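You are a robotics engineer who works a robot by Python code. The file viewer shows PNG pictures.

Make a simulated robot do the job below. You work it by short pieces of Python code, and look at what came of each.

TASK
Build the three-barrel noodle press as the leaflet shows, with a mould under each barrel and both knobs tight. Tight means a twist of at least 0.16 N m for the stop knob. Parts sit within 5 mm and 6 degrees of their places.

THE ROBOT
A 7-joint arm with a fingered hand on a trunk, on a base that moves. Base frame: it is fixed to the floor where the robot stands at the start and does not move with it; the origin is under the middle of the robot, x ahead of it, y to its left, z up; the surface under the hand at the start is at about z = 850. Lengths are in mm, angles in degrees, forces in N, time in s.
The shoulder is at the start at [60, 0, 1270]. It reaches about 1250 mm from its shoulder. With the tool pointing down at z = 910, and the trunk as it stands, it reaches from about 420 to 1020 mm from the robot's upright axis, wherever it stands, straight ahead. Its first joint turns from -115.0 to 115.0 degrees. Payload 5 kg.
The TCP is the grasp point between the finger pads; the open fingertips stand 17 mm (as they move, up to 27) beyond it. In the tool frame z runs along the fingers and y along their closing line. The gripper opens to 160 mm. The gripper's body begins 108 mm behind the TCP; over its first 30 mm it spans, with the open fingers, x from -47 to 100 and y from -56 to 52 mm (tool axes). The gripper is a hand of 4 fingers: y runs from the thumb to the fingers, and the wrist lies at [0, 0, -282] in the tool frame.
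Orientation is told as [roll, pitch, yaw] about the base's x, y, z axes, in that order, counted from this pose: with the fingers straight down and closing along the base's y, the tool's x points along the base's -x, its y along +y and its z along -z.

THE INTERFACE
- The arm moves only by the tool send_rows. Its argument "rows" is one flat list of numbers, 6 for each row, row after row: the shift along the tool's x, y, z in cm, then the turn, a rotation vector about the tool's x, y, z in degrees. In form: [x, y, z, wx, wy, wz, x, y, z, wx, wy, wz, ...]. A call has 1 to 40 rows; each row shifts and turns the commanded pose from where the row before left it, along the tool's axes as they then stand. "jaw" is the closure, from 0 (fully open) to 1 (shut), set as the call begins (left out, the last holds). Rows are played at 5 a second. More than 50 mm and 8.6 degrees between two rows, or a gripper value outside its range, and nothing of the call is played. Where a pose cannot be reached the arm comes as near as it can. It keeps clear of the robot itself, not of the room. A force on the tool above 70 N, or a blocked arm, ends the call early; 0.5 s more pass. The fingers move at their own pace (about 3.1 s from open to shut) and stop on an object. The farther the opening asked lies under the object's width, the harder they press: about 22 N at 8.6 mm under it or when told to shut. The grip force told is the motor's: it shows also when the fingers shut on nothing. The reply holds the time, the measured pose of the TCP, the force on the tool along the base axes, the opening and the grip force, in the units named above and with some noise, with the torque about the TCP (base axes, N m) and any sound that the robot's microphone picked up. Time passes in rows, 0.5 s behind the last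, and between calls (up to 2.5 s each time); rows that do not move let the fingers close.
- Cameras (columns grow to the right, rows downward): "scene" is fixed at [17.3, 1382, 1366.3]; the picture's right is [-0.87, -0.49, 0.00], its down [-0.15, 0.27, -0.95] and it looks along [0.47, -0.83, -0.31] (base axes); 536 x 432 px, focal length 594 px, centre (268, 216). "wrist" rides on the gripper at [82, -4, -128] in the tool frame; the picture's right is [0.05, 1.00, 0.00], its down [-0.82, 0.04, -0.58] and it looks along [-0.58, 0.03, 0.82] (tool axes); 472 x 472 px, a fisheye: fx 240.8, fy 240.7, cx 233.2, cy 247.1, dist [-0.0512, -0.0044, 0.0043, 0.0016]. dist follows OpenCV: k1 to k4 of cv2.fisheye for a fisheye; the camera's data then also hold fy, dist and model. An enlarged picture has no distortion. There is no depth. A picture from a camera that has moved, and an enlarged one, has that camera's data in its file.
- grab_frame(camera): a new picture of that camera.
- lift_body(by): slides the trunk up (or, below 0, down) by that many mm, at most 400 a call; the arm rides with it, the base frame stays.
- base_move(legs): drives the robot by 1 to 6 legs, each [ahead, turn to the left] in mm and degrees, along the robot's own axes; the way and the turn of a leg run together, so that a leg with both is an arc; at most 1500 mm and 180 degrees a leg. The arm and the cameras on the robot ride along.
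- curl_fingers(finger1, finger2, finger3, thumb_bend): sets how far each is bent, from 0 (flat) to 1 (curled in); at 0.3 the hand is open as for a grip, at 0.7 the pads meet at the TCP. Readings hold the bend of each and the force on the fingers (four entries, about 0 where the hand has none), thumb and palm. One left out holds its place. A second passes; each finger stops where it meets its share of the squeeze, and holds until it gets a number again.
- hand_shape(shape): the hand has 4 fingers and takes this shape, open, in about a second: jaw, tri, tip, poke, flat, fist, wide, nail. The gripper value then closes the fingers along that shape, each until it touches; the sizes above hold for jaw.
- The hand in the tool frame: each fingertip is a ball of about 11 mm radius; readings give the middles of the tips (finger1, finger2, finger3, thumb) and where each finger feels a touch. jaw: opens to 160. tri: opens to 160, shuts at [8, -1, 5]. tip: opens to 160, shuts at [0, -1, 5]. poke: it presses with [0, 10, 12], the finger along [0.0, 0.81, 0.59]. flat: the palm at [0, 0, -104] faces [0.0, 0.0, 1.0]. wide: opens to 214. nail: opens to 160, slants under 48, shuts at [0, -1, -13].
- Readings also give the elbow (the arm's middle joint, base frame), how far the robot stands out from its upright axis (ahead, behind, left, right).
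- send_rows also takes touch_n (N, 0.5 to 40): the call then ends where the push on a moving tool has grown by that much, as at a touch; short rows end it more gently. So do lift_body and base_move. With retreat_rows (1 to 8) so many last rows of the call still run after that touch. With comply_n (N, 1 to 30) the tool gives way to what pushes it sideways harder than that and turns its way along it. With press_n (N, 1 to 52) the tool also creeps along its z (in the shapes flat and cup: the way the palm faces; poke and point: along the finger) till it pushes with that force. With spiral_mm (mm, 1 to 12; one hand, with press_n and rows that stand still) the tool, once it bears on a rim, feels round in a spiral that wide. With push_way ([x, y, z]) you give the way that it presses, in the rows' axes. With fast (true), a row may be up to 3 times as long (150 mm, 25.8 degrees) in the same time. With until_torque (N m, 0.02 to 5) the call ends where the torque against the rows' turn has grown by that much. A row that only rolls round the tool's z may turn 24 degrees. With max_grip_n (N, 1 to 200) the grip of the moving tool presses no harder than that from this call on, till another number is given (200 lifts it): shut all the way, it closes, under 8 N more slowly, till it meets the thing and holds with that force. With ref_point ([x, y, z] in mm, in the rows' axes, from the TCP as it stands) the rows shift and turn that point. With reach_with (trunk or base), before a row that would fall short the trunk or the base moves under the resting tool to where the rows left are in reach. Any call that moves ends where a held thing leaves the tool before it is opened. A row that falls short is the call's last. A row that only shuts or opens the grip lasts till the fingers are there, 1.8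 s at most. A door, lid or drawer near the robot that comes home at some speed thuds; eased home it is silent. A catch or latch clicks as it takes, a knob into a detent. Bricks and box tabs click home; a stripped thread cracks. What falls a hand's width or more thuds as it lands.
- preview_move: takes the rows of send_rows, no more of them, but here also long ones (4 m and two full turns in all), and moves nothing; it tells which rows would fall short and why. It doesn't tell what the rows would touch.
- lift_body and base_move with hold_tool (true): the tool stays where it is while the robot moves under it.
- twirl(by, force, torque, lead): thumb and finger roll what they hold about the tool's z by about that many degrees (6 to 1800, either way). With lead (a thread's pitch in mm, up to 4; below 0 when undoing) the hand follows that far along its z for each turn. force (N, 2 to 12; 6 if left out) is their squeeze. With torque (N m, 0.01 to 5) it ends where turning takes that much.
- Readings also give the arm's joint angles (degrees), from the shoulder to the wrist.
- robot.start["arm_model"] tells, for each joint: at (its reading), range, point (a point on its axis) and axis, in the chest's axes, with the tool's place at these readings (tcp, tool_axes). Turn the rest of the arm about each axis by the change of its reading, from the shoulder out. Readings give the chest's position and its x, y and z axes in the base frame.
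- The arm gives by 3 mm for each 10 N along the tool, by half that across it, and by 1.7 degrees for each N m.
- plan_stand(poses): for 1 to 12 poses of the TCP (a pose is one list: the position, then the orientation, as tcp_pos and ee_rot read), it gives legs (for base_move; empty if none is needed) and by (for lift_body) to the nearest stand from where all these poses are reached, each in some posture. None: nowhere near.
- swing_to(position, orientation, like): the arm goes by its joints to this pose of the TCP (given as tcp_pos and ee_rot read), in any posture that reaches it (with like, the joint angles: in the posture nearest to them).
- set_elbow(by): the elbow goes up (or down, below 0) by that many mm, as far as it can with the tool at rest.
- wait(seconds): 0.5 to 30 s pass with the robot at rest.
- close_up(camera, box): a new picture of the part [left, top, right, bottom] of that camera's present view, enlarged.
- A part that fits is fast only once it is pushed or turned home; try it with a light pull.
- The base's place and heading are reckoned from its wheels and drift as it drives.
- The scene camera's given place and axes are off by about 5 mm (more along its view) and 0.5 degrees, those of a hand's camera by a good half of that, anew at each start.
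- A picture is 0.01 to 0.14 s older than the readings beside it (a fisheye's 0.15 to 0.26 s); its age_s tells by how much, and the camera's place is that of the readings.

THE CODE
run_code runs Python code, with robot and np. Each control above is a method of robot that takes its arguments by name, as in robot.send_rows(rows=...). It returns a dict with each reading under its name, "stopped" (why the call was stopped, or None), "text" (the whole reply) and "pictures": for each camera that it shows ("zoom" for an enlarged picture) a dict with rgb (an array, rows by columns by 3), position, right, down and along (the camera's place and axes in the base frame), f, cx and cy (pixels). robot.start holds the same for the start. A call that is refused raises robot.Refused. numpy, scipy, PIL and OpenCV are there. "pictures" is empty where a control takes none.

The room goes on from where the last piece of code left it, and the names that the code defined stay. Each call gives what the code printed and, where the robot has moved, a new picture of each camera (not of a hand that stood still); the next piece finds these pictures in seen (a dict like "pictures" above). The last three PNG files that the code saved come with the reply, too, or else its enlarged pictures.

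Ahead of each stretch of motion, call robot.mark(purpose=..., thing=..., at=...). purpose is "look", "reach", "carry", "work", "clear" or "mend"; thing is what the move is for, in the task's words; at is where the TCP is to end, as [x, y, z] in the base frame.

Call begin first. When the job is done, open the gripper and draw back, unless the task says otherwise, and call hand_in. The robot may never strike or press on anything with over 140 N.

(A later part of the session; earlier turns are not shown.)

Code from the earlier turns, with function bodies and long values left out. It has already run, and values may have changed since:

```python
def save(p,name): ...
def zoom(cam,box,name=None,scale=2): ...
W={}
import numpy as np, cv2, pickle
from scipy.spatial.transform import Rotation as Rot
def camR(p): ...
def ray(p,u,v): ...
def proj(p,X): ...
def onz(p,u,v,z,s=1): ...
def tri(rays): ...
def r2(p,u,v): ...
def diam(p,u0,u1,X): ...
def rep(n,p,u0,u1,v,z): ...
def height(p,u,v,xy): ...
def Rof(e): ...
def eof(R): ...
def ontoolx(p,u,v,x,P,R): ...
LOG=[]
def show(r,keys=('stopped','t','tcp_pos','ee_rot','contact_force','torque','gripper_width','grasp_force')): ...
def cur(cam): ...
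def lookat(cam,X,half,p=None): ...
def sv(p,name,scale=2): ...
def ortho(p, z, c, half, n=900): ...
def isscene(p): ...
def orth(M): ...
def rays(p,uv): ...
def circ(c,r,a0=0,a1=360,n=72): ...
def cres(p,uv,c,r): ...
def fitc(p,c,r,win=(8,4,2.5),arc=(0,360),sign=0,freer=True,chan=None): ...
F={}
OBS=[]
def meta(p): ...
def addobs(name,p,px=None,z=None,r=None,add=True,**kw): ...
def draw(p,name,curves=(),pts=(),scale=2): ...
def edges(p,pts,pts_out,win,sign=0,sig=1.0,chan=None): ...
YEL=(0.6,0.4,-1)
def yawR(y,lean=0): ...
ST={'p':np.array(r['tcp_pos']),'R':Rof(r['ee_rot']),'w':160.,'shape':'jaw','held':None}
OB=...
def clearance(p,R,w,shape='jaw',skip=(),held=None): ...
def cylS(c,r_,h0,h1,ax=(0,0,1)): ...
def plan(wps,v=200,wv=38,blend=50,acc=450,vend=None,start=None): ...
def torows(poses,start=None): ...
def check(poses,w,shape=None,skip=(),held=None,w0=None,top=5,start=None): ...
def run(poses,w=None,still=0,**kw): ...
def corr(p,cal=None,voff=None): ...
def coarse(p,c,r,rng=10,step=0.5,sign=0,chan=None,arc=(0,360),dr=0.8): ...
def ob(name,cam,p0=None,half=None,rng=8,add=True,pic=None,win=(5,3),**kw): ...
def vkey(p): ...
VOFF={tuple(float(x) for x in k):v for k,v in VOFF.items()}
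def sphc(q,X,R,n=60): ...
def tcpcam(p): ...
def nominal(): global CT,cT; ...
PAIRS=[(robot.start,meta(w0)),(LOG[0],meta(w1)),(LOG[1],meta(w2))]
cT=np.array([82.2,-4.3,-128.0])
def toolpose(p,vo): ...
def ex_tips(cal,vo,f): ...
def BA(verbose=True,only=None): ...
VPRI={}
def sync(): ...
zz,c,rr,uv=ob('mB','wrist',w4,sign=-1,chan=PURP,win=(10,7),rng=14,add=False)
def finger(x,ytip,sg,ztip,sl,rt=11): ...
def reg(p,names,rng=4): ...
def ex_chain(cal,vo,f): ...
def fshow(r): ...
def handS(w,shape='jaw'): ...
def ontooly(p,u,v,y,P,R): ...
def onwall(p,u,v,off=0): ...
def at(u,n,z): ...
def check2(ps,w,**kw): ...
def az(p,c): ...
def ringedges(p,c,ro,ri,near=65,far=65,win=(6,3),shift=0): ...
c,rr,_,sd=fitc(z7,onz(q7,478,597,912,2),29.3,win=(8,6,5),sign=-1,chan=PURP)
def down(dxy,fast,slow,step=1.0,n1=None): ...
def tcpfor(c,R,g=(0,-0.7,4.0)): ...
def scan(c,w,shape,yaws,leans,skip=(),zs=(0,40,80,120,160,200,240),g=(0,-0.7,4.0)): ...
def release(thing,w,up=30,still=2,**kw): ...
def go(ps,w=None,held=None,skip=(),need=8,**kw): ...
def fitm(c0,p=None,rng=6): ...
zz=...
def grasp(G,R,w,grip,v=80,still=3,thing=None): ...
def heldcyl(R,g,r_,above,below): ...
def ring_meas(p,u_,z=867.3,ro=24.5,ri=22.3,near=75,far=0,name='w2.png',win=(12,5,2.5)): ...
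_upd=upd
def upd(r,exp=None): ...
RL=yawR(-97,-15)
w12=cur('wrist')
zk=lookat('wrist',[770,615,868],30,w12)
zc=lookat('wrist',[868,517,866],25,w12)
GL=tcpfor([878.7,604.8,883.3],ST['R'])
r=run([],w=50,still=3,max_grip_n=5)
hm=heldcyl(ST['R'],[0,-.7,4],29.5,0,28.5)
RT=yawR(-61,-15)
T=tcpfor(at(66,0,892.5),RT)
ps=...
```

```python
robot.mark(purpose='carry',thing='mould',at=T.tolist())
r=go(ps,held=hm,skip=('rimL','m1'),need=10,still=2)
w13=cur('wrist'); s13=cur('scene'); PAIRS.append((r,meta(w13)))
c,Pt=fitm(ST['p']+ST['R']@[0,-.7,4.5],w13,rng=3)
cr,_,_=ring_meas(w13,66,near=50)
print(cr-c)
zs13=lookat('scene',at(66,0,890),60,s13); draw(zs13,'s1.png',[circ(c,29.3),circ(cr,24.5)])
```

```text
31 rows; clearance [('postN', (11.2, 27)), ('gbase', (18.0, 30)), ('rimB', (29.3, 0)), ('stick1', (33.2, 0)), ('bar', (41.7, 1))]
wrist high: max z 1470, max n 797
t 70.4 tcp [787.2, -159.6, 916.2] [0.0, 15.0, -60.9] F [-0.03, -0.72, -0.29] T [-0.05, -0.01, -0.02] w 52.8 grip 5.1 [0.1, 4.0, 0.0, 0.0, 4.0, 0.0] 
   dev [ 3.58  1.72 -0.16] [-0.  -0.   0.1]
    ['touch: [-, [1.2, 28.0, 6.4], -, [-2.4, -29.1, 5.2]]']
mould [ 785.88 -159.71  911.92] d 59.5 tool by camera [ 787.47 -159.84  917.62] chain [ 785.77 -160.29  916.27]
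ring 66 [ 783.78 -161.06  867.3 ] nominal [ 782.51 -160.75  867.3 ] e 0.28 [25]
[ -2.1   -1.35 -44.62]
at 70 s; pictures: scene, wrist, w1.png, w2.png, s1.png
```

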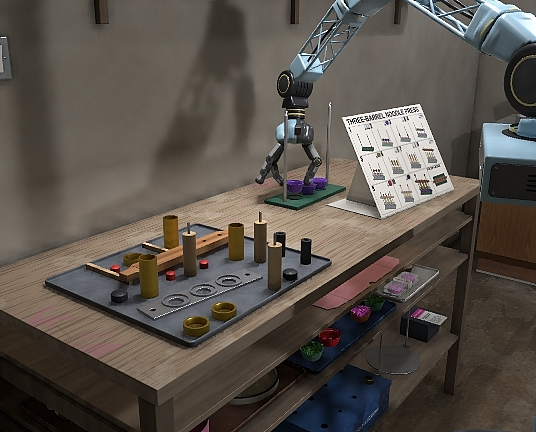

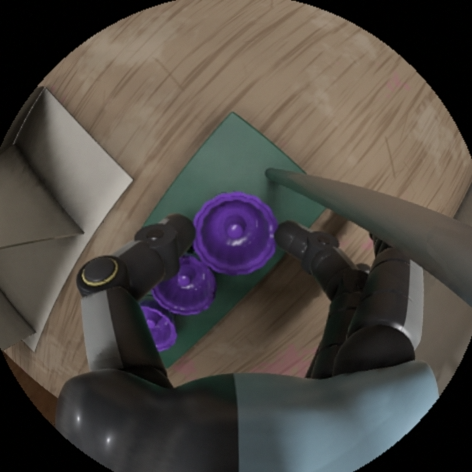

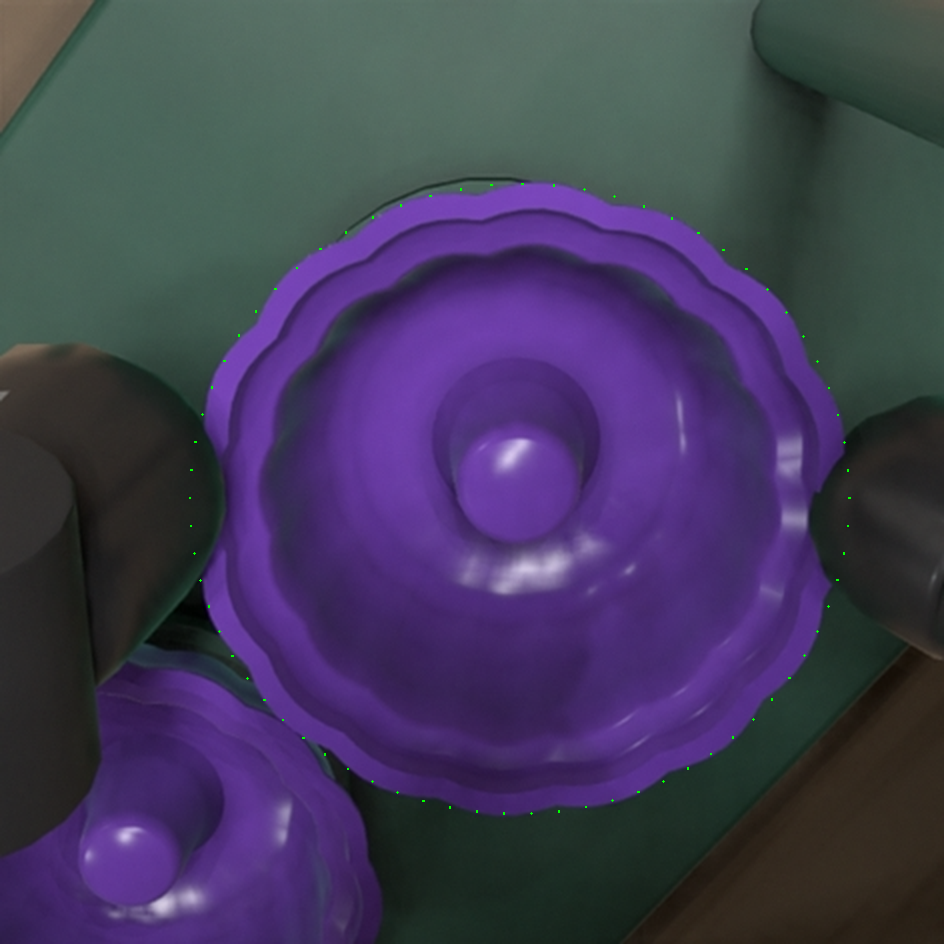

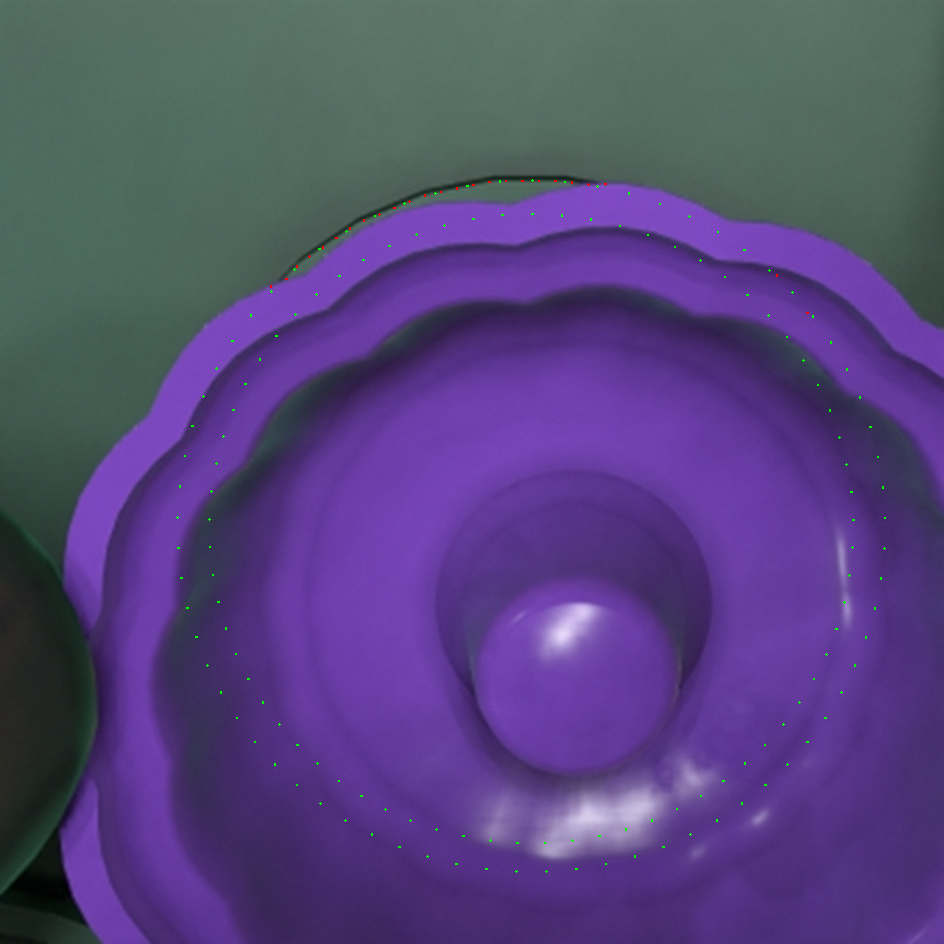

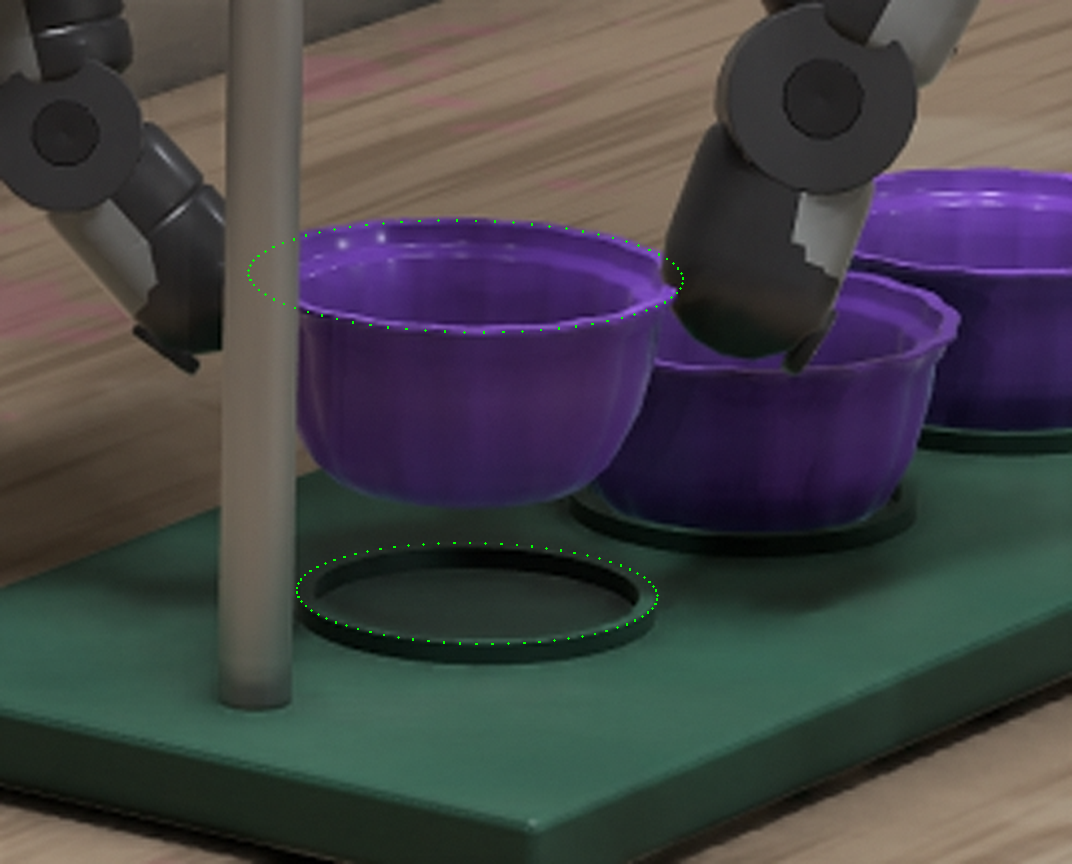

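```python
KF={'P':np.diag([1,1,1]+[np.radians(.08)**2]*3)}
def skew(v): return np.array([[0,-v[2],v[1]],[v[2],0,-v[0]],[-v[1],v[0],0]])
def kmeas(pm,Rm,sp=0.9,sr=0.1):
    y=np.r_[pm-ST['p'],Rot.from_matrix(Rm@ST['R'].T).as_rotvec()]; P=KF['P']
    K=P@np.linalg.inv(P+np.diag([sp**2]*3+[np.radians(sr)**2]*3)); x=K@y; KF['P']=(np.eye(6)-K)@P
    ST['p']=ST['p']+x[:3]; ST['R']=Rot.from_rotvec(x[3:]).as_matrix()@ST['R']; return y
def upd(r,exp=None):
    LOG.append(r); pm=np.array(r['tcp_pos']); Rm=Rof(r['ee_rot'])
    ST['pm']=pm; ST['Rm']=Rm; ST['w']=r['gripper_width']; ST['shape']=r['shape']; y=None
    if exp is None: exp=(pm,Rm); KF['P']=np.diag([9,9,9]+[np.radians(.5)**2]*3)
    d=np.array(exp[0])-ST['p']; L=np.linalg.norm(d); ang=np.degrees(Rot.from_matrix(exp[1]@ST['R'].T).magnitude())
    A=np.eye(6); A[:3,3:]=-skew(d); Q=np.diag([min(.7,.1+L/300+ang/60)**2]*3+[np.radians(min(.08,.005+L/8000+ang/600))**2]*3)
    if r['stopped']:
        Q[:3,:3]+=np.outer(d,d)+np.eye(3)*.1
        if ang>0.01: Q[3:,3:]+=np.eye(3)*np.radians(ang)**2
    ST['p'],ST['R']=np.array(exp[0],float),exp[1]
    e=np.r_[pm-ST['p'],np.degrees(Rot.from_matrix(Rm@ST['R'].T).as_rotvec())]
    if not r['stopped'] and np.linalg.norm(e[:3])>3.5+L/250: Q[:3,:3]+=np.eye(3)*25
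    if np.linalg.norm(e[3:])>0.6: Q[3:,3:]+=np.eye(3)*np.radians(1)**2
    KF['P']=A@KF['P']@A.T+Q
    y=kmeas(pm,Rm,*((.9,.1) if L>3 else (2.5,.25)))
    print('t',r['t'],'tcp',r['tcp_pos'],r['ee_rot'],'F',r.get('mean force',r['contact_force']),'T',r['torque'],'w',r['gripper_width'],'grip',r['grasp_force'],r['finger forces'],'STOP: '+str(r['stopped'])[:90] if r['stopped'] else '')
    print('   dev',e,'est',ST['p'])
    extra=[l for l in r['text'].split('\n') if l.split(':')[0] not in robot.start.keys() and not l.startswith(('joints allow','mean force','stopped in row'))]
    if extra: print('   ',extra)
    return r
def view():
    """fresh wrist picture; its pose data also refine the tool estimate"""
    p=cur('wrist'); Pt,Rt=toolpose(p,{}); 
    if KF.get('last')!=vkey(p): kmeas(Pt,Rt); KF['last']=vkey(p)
    Rc=ST['R']@CT; oc=ST['p']+ST['R']@cT
    v=np.r_[oc-p['position'],np.degrees(Rot.from_matrix(Rc@orth(camR(p)).T).as_rotvec())]
    VOFF[vkey(p)]=v; VPRI[vkey(p)]=(v.copy(),np.array([.6,.6,.6,.06,.06,.06])); return p
nominal(); print(cT,len(PAIRS))
mid=np.array([775.2,-226.2,864.0])
OB['postN']=(*at(118,0,0)[:2],5,850,1131); OB['postF']=(*at(-118,0,0)[:2],5,850,1131); OB['m1']=(*mid[:2],29.5,864,892.5); OB['m2']=(*at(-66,0,0)[:2],29.5,864,892.5)
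ST['p']=np.array([787.0,-159.8,916.7])
r=run(down([-2.1,-1.3],17,6),touch_n=2)
sv(lookat('scene',at(50,0,880),60),'s1.png');
```

```text
[  82.72   -4.4  -128.2 ] 13
t 72.6 tcp [783.7, -163.1, 896.8] [-0.1, 15.0, -60.9] F [0.5, 1.0, 0.4] T [0.02, 0.02, 0.0] w 52.8 grip 4.8 [0.0, 4.4, 0.0, 0.0, 4.6, 0.1] STOP: stopped in row 9: the force on the tool changed by as much as was asked; the commanded pos
   dev [-1.2  -2.    3.1  -0.05  0.08  0.08] est [ 784.3  -162.2   896.69]
    ['touch: [-, [0.8, 28.6, 4.8], -, [-1.7, -29.0, 4.9]]']
at 73 s; pictures: scene, wrist, s1.png
```

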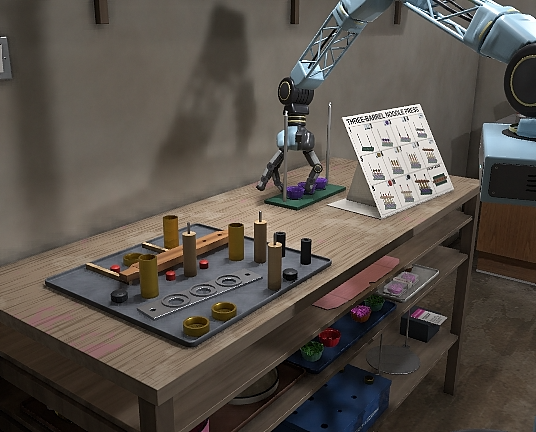

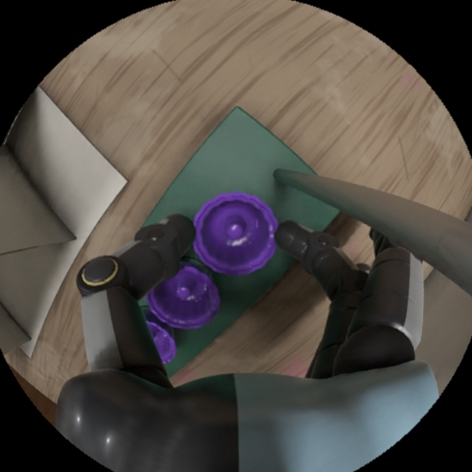

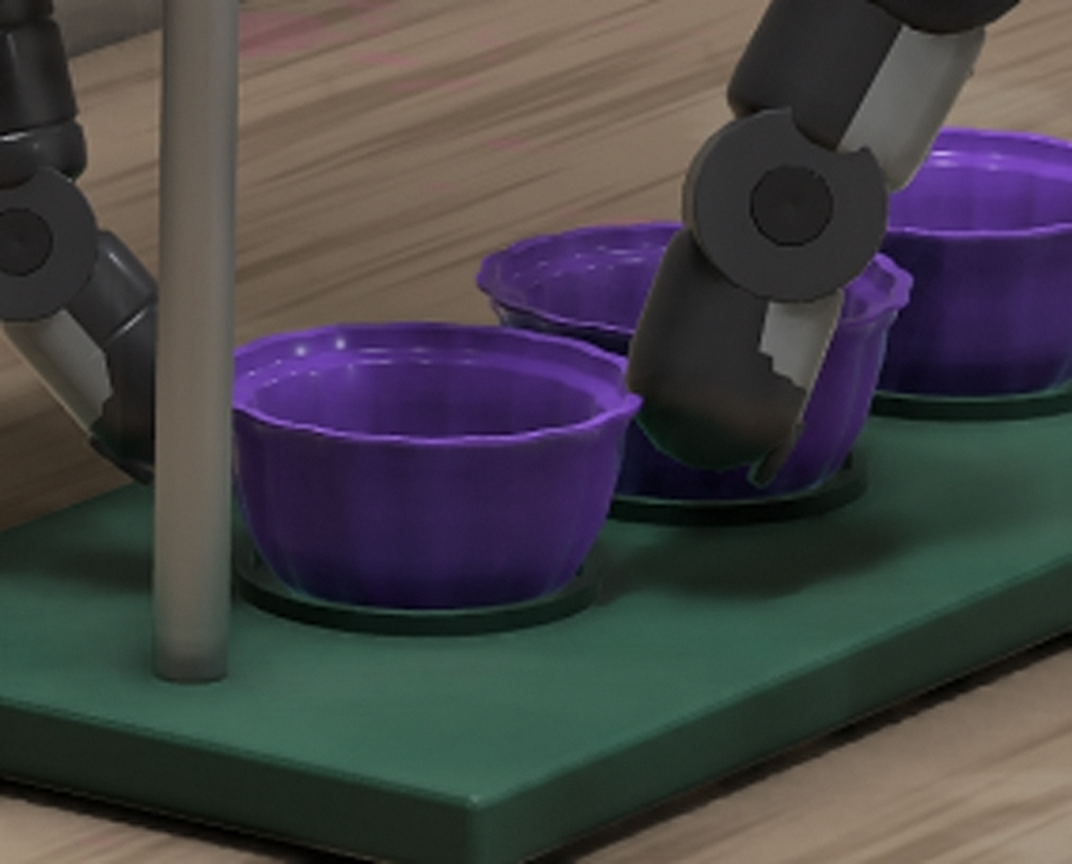

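```python
cT=np.array([82.45,-4.35,-128.15])
OB['m0']=(*at(66,0,0)[:2],29.5,864,892.5)
_hs=handS
def handS(w,shape='jaw'):
    o=_hs(w,shape); o[-1,3]=56; return o
g5=(0,-.7,5)
for n in('sp1','sp2'):
    print('pick',n); scan([*OB[n][:2],900],42,'tip',range(-180,130,15),(34,),skip=(n,'sp1'),zs=(0,30,60),g=g5)
def scanp(u_,post,yaws,leans):
    sv_=OB[post]
    for ln in leans:
        row=[]
        for yw in yaws:
            R=yawR(yw,ln); best=(1e9,'')
            for dz in range(0,300,30):
                cl=clearance(tcpfor(at(u_,0,909+dz),R,g5),R,40,'tip',skip=('floor','gbase')); k=min(cl,key=cl.get); best=min(best,(cl[k],k))
            row.append('%d:%.0f%s'%(yw,best[0],best[1]))
        print('lean',ln,' '.join(row))
print('near');scanp(118,'postN',range(-130,20,15),(30,34,38))
print('far');scanp(-118,'postF',range(-130,-50,10),(30,34,38))
```

```text
pick sp1
lean 34 -180:-4pBp -165:-6pBp -150:-4pBp -135:-7pBp -120:-13pBp -105:-23pB -90:-24pB -75:-16pB -60:-21pB -45:-12pB -30:13k1 -15:1k1 0:2k1 15:20rimF 30:29rimR 45:25sp2 60:18sp2 75:13sp2 90:8sp2 105:6sp2 120:9sp2
pick sp2
lean 34 -180:-26pB -165:-15pB -150:-1pBp -135:9pBp -120:13bar -105:-3bR -90:-17bR -75:-26bR -60:-18bR -45:-25pB -30:-18pB -15:-6pB 0:5pB 15:6k1 30:7k1 45:19rimF 60:16rimF 75:16rimF 90:15rimR 105:20pB 120:11pB
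near
lean 30 -130:10m0 -115:11postN -100:11postN -85:11postN -70:11postN -55:8m0 -40:5m0 -25:5m0 -10:5m0 5:-2leaf
lean 34 -130:10m0 -115:15postN -100:15postN -85:15postN -70:13m0 -55:8m0 -40:5m0 -25:5m0 -10:5m0 5:-7leaf
lean 38 -130:10m0 -115:15postN -100:15postN -85:15postN -70:13m0 -55:8m0 -40:5m0 -25:5m0 -10:5m0 5:-9leaf
far
lean 30 -130:10m2 -120:11postF -110:11postF -100:11postF -90:11postF -80:11postF -70:11postF -60:9m2
lean 34 -130:10m2 -120:14m2 -110:15postF -100:15postF -90:15postF -80:15postF -70:13m2 -60:-2leaf
lean 38 -130:10m2 -120:14m2 -110:14postN -100:-1postN -90:4postN -80:15postF -70:3leaf -60:-18leaf
at 73 s; pictures: none, as the robot has not moved
```

```python
r=release('mould',70)
sv(lookat('scene',at(0,0,885),100),'s1.png')
RS=yawR(-32,34); GS=tcpfor([*F['sp1i'][:2],900],RS,g5)
ps=plan([(ST['p']+[0,0,135],ST['R'],40),(at(66,-12,1182),yawR(-61,3),40),(at(250,-110,1185),yawR(-50,14),90),(GS+[-20,-25,150],RS,70),(GS+[0,0,35],RS)],v=230,acc=400,vend=250)
robot.mark(purpose='reach',thing='spacer',at=GS.tolist())
r=go(ps,44,skip=('m0',),need=9,still=2)
w14=view()
zz,c,rr,uv=ob('sp1i','wrist',w14,sign=1,rng=4); draw(zz,'w1.png',[circ(c,rr)],[uv])
zz,c,rr,uv=ob('sp2i','wrist',w14,sign=1,rng=4); draw(zz,'w2.png',[circ(c,rr)],[uv])
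```

```text
t 75.3 tcp [784.2, -161.1, 927.6] [-0.1, 14.9, -60.9] F [-0.4, 0.1, 0.4] T [0.0, -0.02, -0.02] w 69.2 grip 0.1 [0.0, 0.0, 0.0, 0.1, 0.1, 0.0] 
   dev [-0.1   1.1   0.91 -0.11  0.    0.05] est [ 784.27 -161.76  927.16]
22 rows; clearance [('postN', (11.8, 0)), ('pB', (13.2, 21)), ('pA', (18.1, 21)), ('pBp', (21.4, 19)), ('sp1', (21.9, 21))]
wrist high: max z 1463, max n 799
Traceback (most recent call last):
  File "code52", line 7, in <module>
    r=go(ps,44,skip=('m0',),need=9,still=2)
  File "code39", line 14, in go
    assert t.startswith('every row'),t
           ~~~~~~~~~~~~^^^^^^^^^^^^^
AssertionError: would fall short: row 18 (row 18: joint 4 at its end (1 is at the shoulder); short by 44.0 mm and 2.0 degrees; another posture of the arm reaches the last pose; with reach_with the robot looks for a place from which the rows are in reach)
at 75 s; pictures: scene, wrist, s1.png
```

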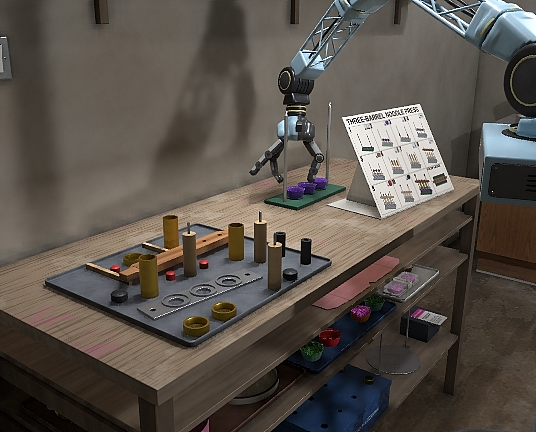

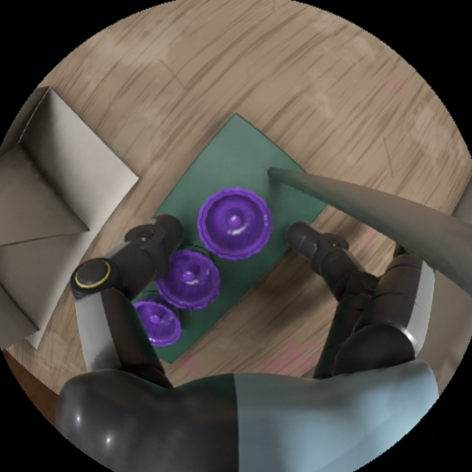

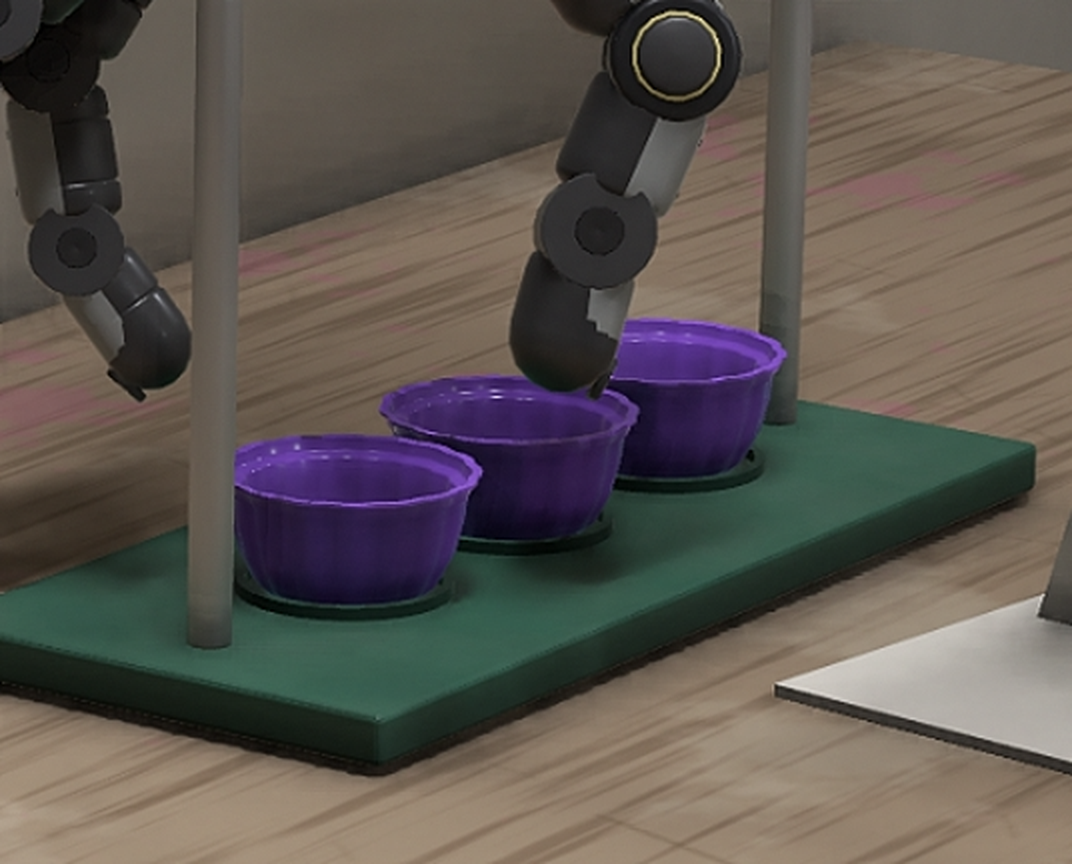

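```python
SH=np.array([44.8,115.2,1270.])+60*np.array([.9822,.1877,0])
def wd(ps): print('wrist dist',np.round([np.linalg.norm(p+R@[0,0,-282]-SH) for p,R in ps]))
wd(ps)
scan([*OB['sp1'][:2],900],40,'tip',range(-44,-20,3),(31,34),skip=('sp1',),zs=(0,30),g=g5)
scan([*OB['sp2'][:2],900],40,'tip',range(-140,-105,4),(31,34),skip=('sp2',),zs=(0,30,60),g=g5)
RS=yawR(-33,32); GS=tcpfor([*F['sp1i'][:2],900],RS,g5)
ps=plan([(ST['p']+[0,0,135],ST['R'],40),(at(66,-12,1182),yawR(-61,3),40),(at(230,-80,1180),yawR(-55,10),70),(GS+[25,-70,70],yawR(-40,26),45),(GS+[0,0,30],RS)],v=230,acc=400,vend=250)
wd(ps); check(ps,42,skip=('m0','floor')); print(robot.preview_move(rows=torows(ps))['text'])
```

```text
wrist dist [800. 799. 798. 796. 781. 758. 725. 686. 650. 614. 576. 534. 491. 449. 412. 380. 358. 356. 366. 377. 384. 387.]
lean 31 -44:-11pB -41:-6pB -38:-1pB -35:5pB -32:10pB -29:12k1 -26:8k1 -23:5k1
lean 34 -44:-11pB -41:-5pB -38:0pB -35:5pB -32:11pB -29:11k1 -26:7k1 -23:4k1
lean 31 -140:6pBp -136:9pBp -132:12pBp -128:16pBp -124:15bar -120:14bar -116:13bar -112:9bR -108:4bR
lean 34 -140:5pBp -136:8pBp -132:11pBp -128:15pBp -124:15bar -120:13bR -116:9bR -112:5bR -108:0bR
wrist dist [800. 799. 798. 797. 785. 763. 737. 703. 674. 645. 611. 573. 534. 498. 465. 437. 413. 398. 392. 391. 392. 393.]
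22 rows; clearance [('pBp', (-10.2, 19)), ('pB', (-2.2, 20)), ('postN', (11.8, 0)), ('sp1', (17.5, 21)), ('pA', (19.5, 21))]
every row is in reach
fingertips at the last pose, as now bent (base frame): [[579.0, 385.0, 931.0], [567.0, 299.0, 929.0], [622.0, 358.0, 963.0], [516.0, 222.0, 931.0]]
at 75 s; pictures: scene, wrist
```

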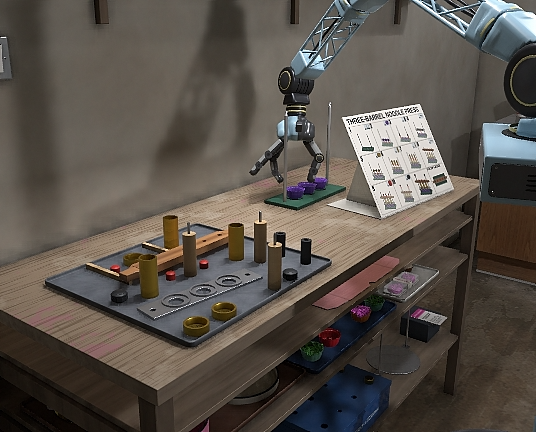

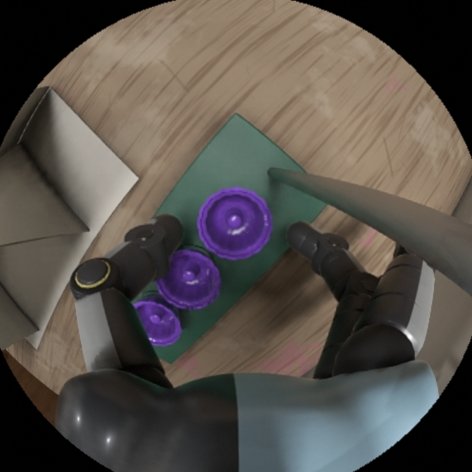

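```python
RS=yawR(-126,32); GS=tcpfor([*F['sp2i'][:2],900],RS,g5)
ps=plan([(ST['p']+[0,0,135],ST['R'],40),(at(66,-12,1182),yawR(-63,3),40),(at(250,-60,1180),yawR(-95,16),80),(GS+[0,-25,150],RS,60),(GS+[0,0,30],RS)],v=230,acc=400,vend=250)
wd(ps)
robot.mark(purpose='reach',thing='spacer',at=GS.tolist())
r=go(ps,42,skip=('m0',),need=9,still=2)
w14=view()
zz,c,rr,uv=ob('sp1i','wrist',w14,sign=1,rng=4); draw(zz,'w1.png',[circ(c,rr)],[uv])
zz,c,rr,uv=ob('sp2i','wrist',w14,sign=1,rng=4); draw(zz,'w2.png',[circ(c,rr)],[uv])
```

```text
wrist dist [800. 799. 798. 797. 783. 761. 736. 713. 695. 683. 672. 661. 650. 642. 637. 636. 638. 642. 646. 650. 654. 655.]
22 rows; clearance [('postN', (11.8, 0)), ('sp2', (17.5, 21)), ('pB', (21.2, 21)), ('sp1', (27.1, 21)), ('m1', (29.5, 0))]
wrist high: max z 1462, max n 803
t 80.1 tcp [612.8, 253.7, 934.2] [0.2, -31.8, -126.2] F [-0.09, 0.12, -0.48] T [-0.01, 0.02, -0.02] w 42.4 grip 0.0 [0.0, 0.0, 0.1, 0.1, 0.0, 0.0] 
   dev [-1.16 -0.89 -0.04  0.06 -0.26 -0.09] est [613.37 254.14 934.19]
sp1i     [544.95 264.38 910.22] d=10.41 n=20 sd=0.46 off [2.51 2.51]
sp2i     [616.26 248.83 910.22] d=10.52 n=13 sd=0.51 off [ 4.42 -4.03]
at 80 s; pictures: scene, wrist, w1.png, w2.png
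```

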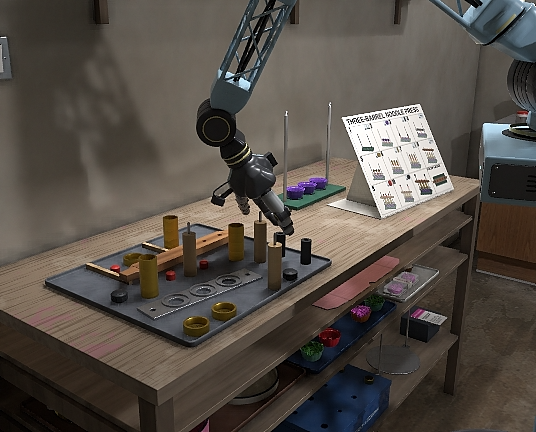

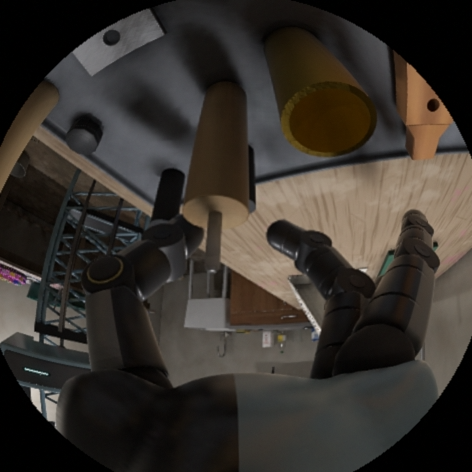

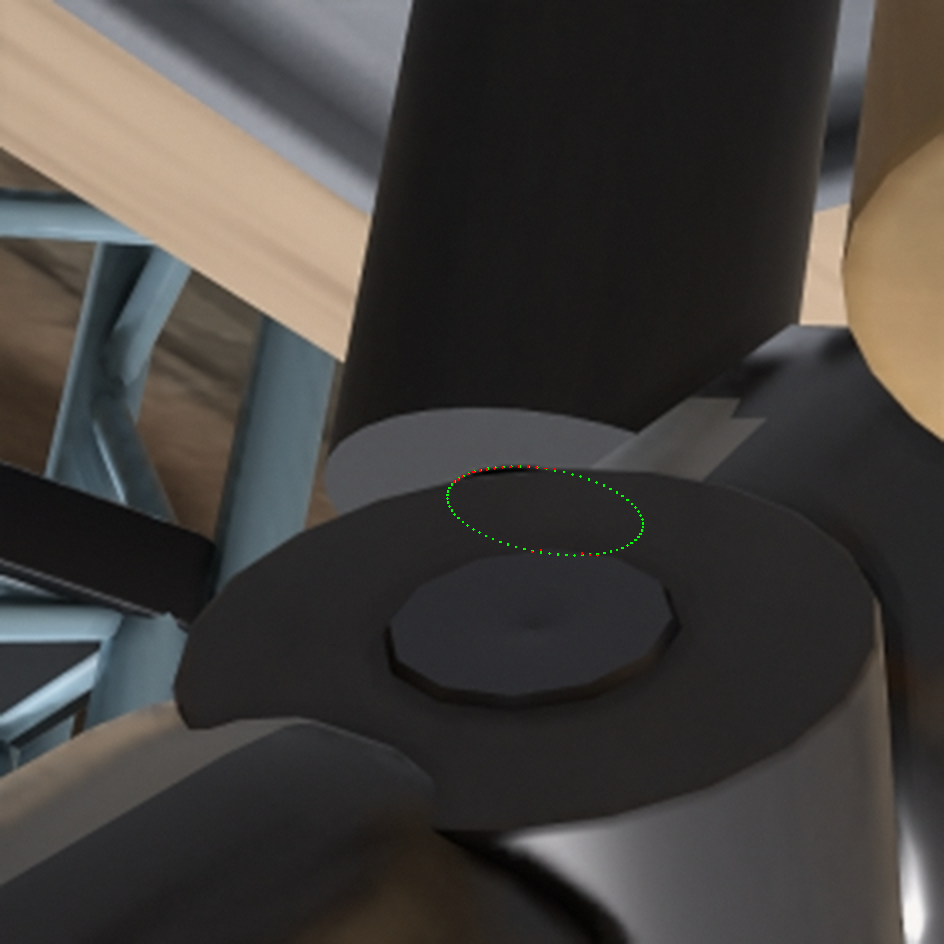

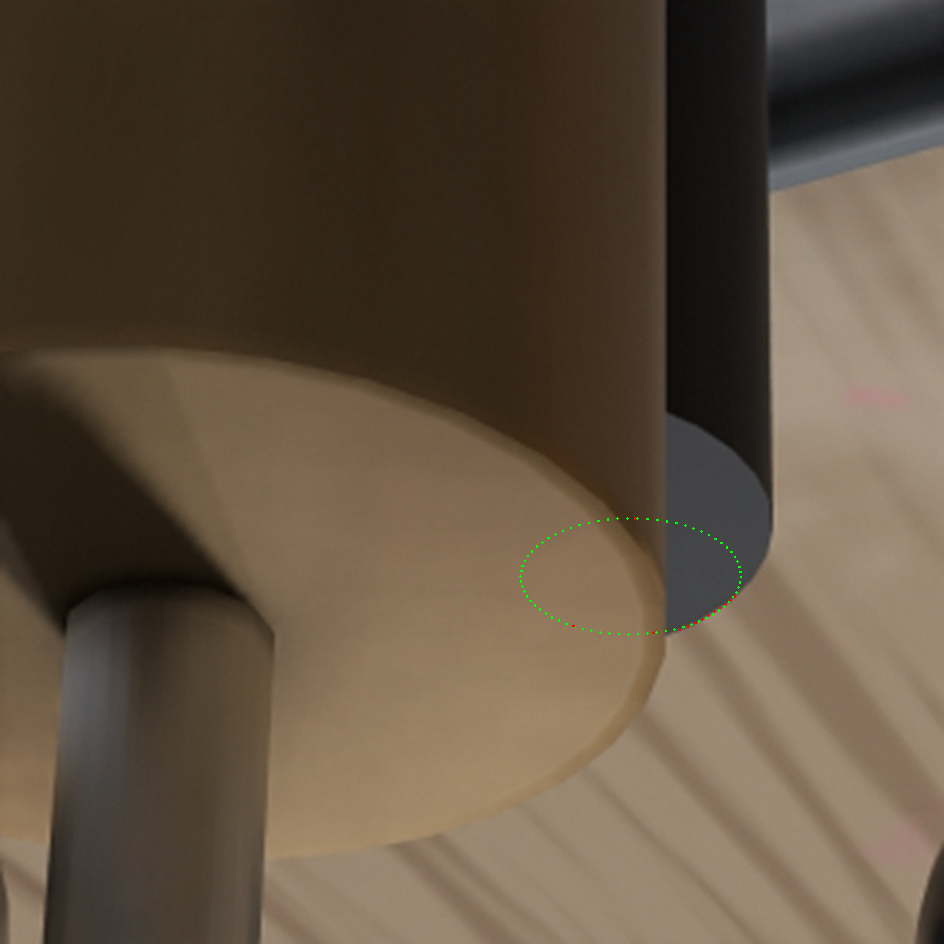

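```python
print([o[0] for o in OBS[-3:]])
reg(w14,['bRi','plH0','barH0'])
ob('pB','wrist',w14,rng=3,win=(8,4))
BA(only=['sp1i','sp2i','pB','bRi']); Pt,Rt=toolpose(w14,VOFF); print(Pt,ST['p'],eof(Rt),eof(ST['R']))
draw(zz,'w2.png',[circ(F['sp2i'],12),circ(F['sp2i'],5.35),circ(F['pB'],14)])
sync(); GS=tcpfor([*F['sp2i'][:2],900],ST['R'],g5)
ps=plan([(GS,ST['R'])],v=70,acc=200); check(ps,42)
print(sorted((round(v,1),k) for k,v in clearance(GS,ST['R'],22,'tip').items())[:5])
```

```text
['barH4', 'd3', 'd3']
bRi      [691.79 319.35 935.26] d=29.27 n=45 sd=0.13 off [1.44 1.82]
plH0     [616.09 394.67 860.89] d=12.10 n=71 sd=0.36 off [1.51 1.58]
barH0    [769.12 272.35 883.18] d=11.39 n=72 sd=0.12 off [1.34 2.03]
pB       [635.96 307.22 949.05] d=27.81 n=60 sd=0.33 off [1.75 1.73]
wrist [-2.24 -2.34 -3.81 -0.06 -0.08  0.14] +- [0.52 0.4  0.53 0.05 0.06 0.06]
scene [ 1.07 -2.93  3.74 -0.08  0.2  -0.33] +- [1.89 1.08 2.04 0.04 0.08 0.05]
odo [ 2.36 -1.94 -0.05]
bRi [691.03 317.45 934.63  14.68]
pB [634.99 305.39 948.45  13.96]
sp1i [543.25 262.01 909.62   5.36]
sp2i [612.56 252.93 909.62   5.36]
worst [(0.75, 'plH0', '(688.8, 367.9, 1000.1)'), (0.66, 'plH4', '(551.6, 63.4, 1282.7)'), (0.53, 'plH4', 'S'), (0.52, 'pB', 'S'), (0.47, 'plH4', '(881.5, 642.6, 1064.6)')]
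[611.91 253.62 934.51] [612.62 254.1  934.46] [   0.11  -31.95 -126.15] [   0.09  -31.91 -126.11]
4 rows; clearance [('sp2', (8.8, 2)), ('bar', (15.5, 3)), ('pBp', (16.1, 3)), ('rimR', (16.7, 3)), ('sp1', (19.8, 2))]
[(np.float64(-1.2), 'sp2'), (np.float64(13.7), 'rimR'), (np.float64(15.9), 'pBp'), (np.float64(17.5), 'pB'), (np.float64(18.6), 'floor')]
at 80 s; pictures: w2.png
```

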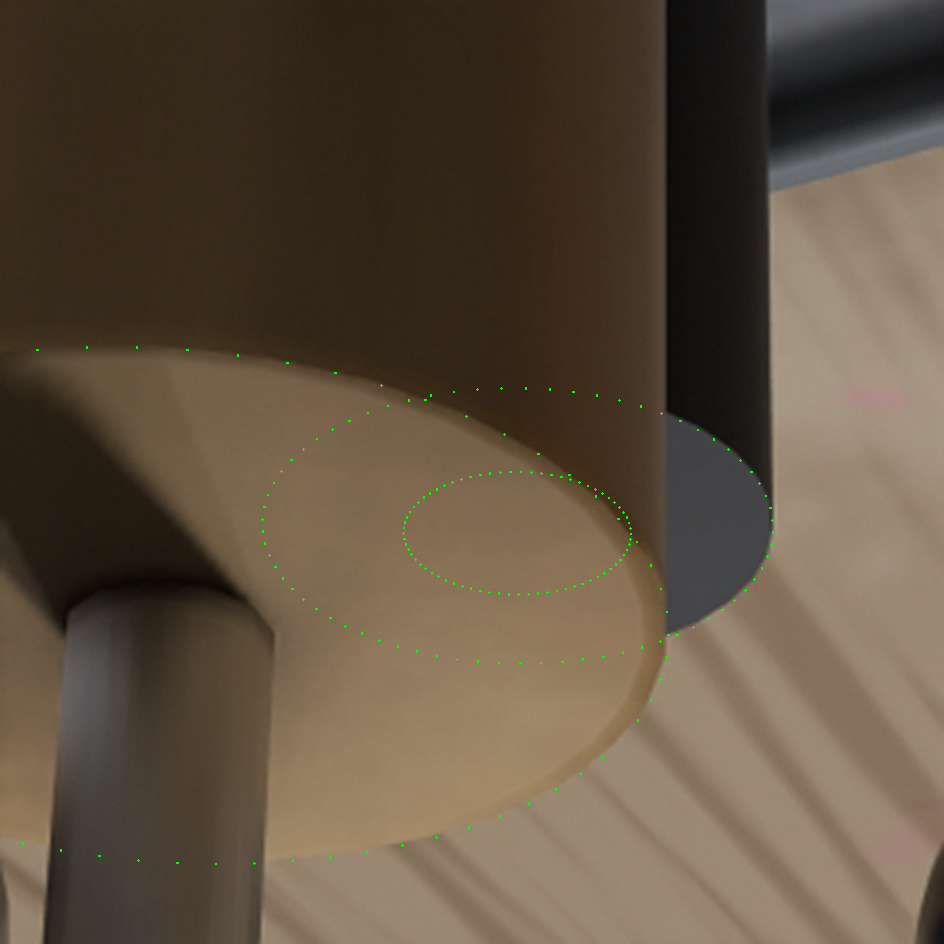

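```python
def adopt(p):
    ST['p'],ST['R']=toolpose(p,VOFF); KF['P']=np.diag([.2,.2,.2]+[np.radians(.04)**2]*3)
adopt(w14)
GS=tcpfor([*F['sp2i'][:2],900],ST['R'],g5)
r=grasp(GS,ST['R'],14,7,v=70)
sv(lookat('scene',GS,50),'s1.png'); z=zoom('wrist',[170,150,300,280],'w1.png')
```

```text
t 81.2 tcp [617.2, 254.1, 903.3] [0.1, -31.9, -126.2] F [0.0, -0.2, -0.1] T [0.0, 0.0, 0.0] w 42.4 grip 0.1 [0.1, 0.0, 0.0, 0.0, 0.0, 0.1] 
   dev [ 2.52 -0.56 -0.94  0.05 -0.02 -0.05] est [615.26 254.53 904.03]
t 83.1 tcp [617.0, 254.2, 903.5] [0.0, -31.9, -126.2] F [-0.15, 0.11, -0.06] T [-0.02, 0.0, 0.01] w 19.9 grip 6.9 [0.0, 5.4, 0.0, 0.0, 5.3, 0.0] 
   dev [ 1.74 -0.33 -0.53  0.09  0.05 -0.1 ] est [615.31 254.52 904.01]
    ['touch: [-, [-0.7, 10.1, 6.4], -, [1.3, -12.1, 3.6]]']
at 83 s; pictures: scene, wrist, s1.png, w1.png
```

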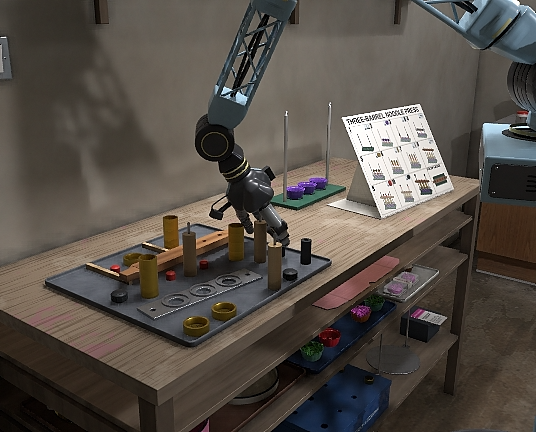

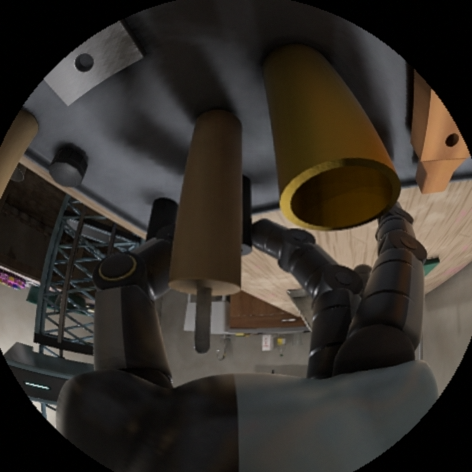

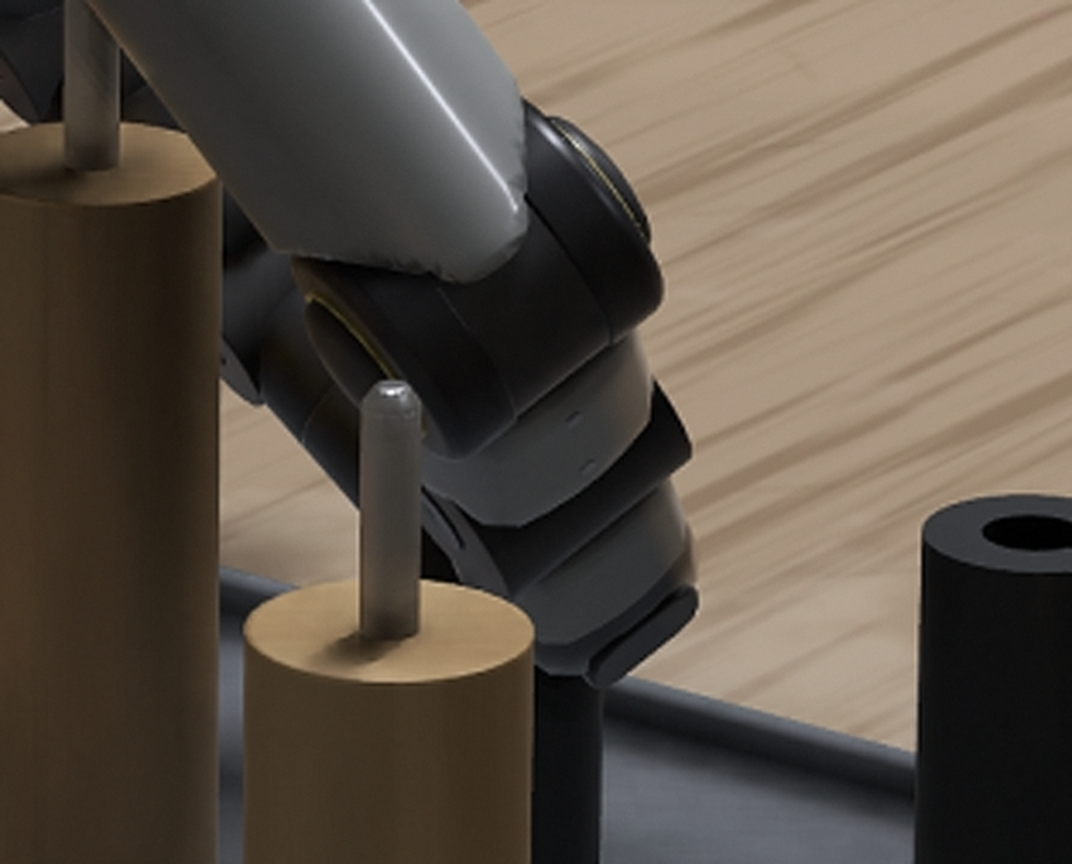

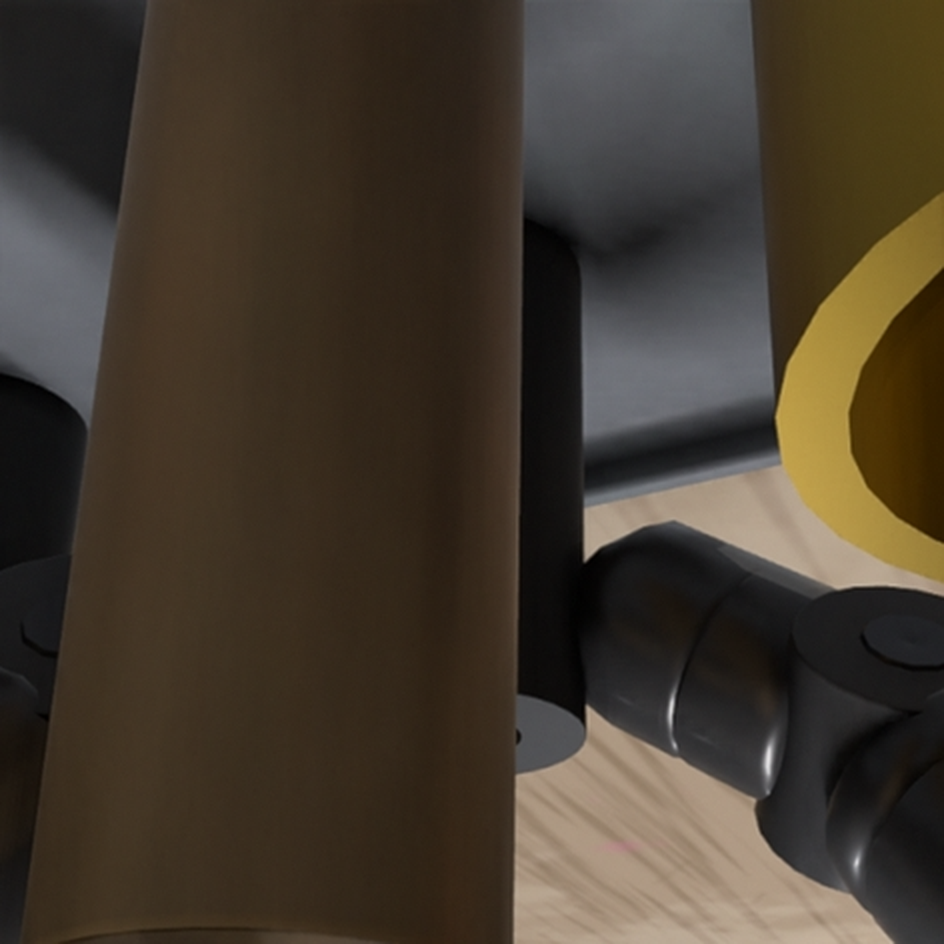

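```python
del OB['sp2']
hs=heldcyl(ST['R'],g5,12,10,45)
RT=yawR(-92,32); T=tcpfor(at(-118,0,1186),RT,g5)
ps=plan([(ST['p']+[0,-5,150],ST['R'],60),(at(160,-80,1195),yawR(-105,32),120),(T+[-5,30,12],RT,25),(T,RT)],v=220,acc=350,vend=200)
robot.mark(purpose='carry',thing='spacer',at=tcpfor(at(-118,0,909),RT,g5).tolist())
r=go(ps,held=hs,need=8,still=2)
w15=view(); s15=cur('scene')
z15=lookat('wrist',at(-118,0,1155),50,w15); sv(z15,'w1.png')
zs15=lookat('scene',at(-118,0,1155),48,s15); sv(zs15,'s1.png');
```

```text
22 rows; clearance [('postF', (10.5, 21)), ('rimR', (16.1, 0)), ('pBp', (16.2, 0)), ('pB', (16.8, 0)), ('bR', (23.4, 0))]
wrist high: max z 1440, max n 785
t 88.1 tcp [762.8, -339.9, 1188.6] [-0.2, -31.9, -91.7] F [-0.02, -0.38, 0.06] T [0.0, 0.0, 0.0] w 19.8 grip 6.8 [0.1, 5.2, 0.1, 0.0, 5.2, 0.0] 
   dev [ 2.02  0.69 -1.64  0.11  0.17  0.19] est [ 761.94 -340.28 1189.36]
    ['touch: [-, [-0.9, 10.5, 5.8], -, [1.3, -11.7, 2.3]]']
at 88 s; pictures: scene, wrist, w1.png, s1.png
```

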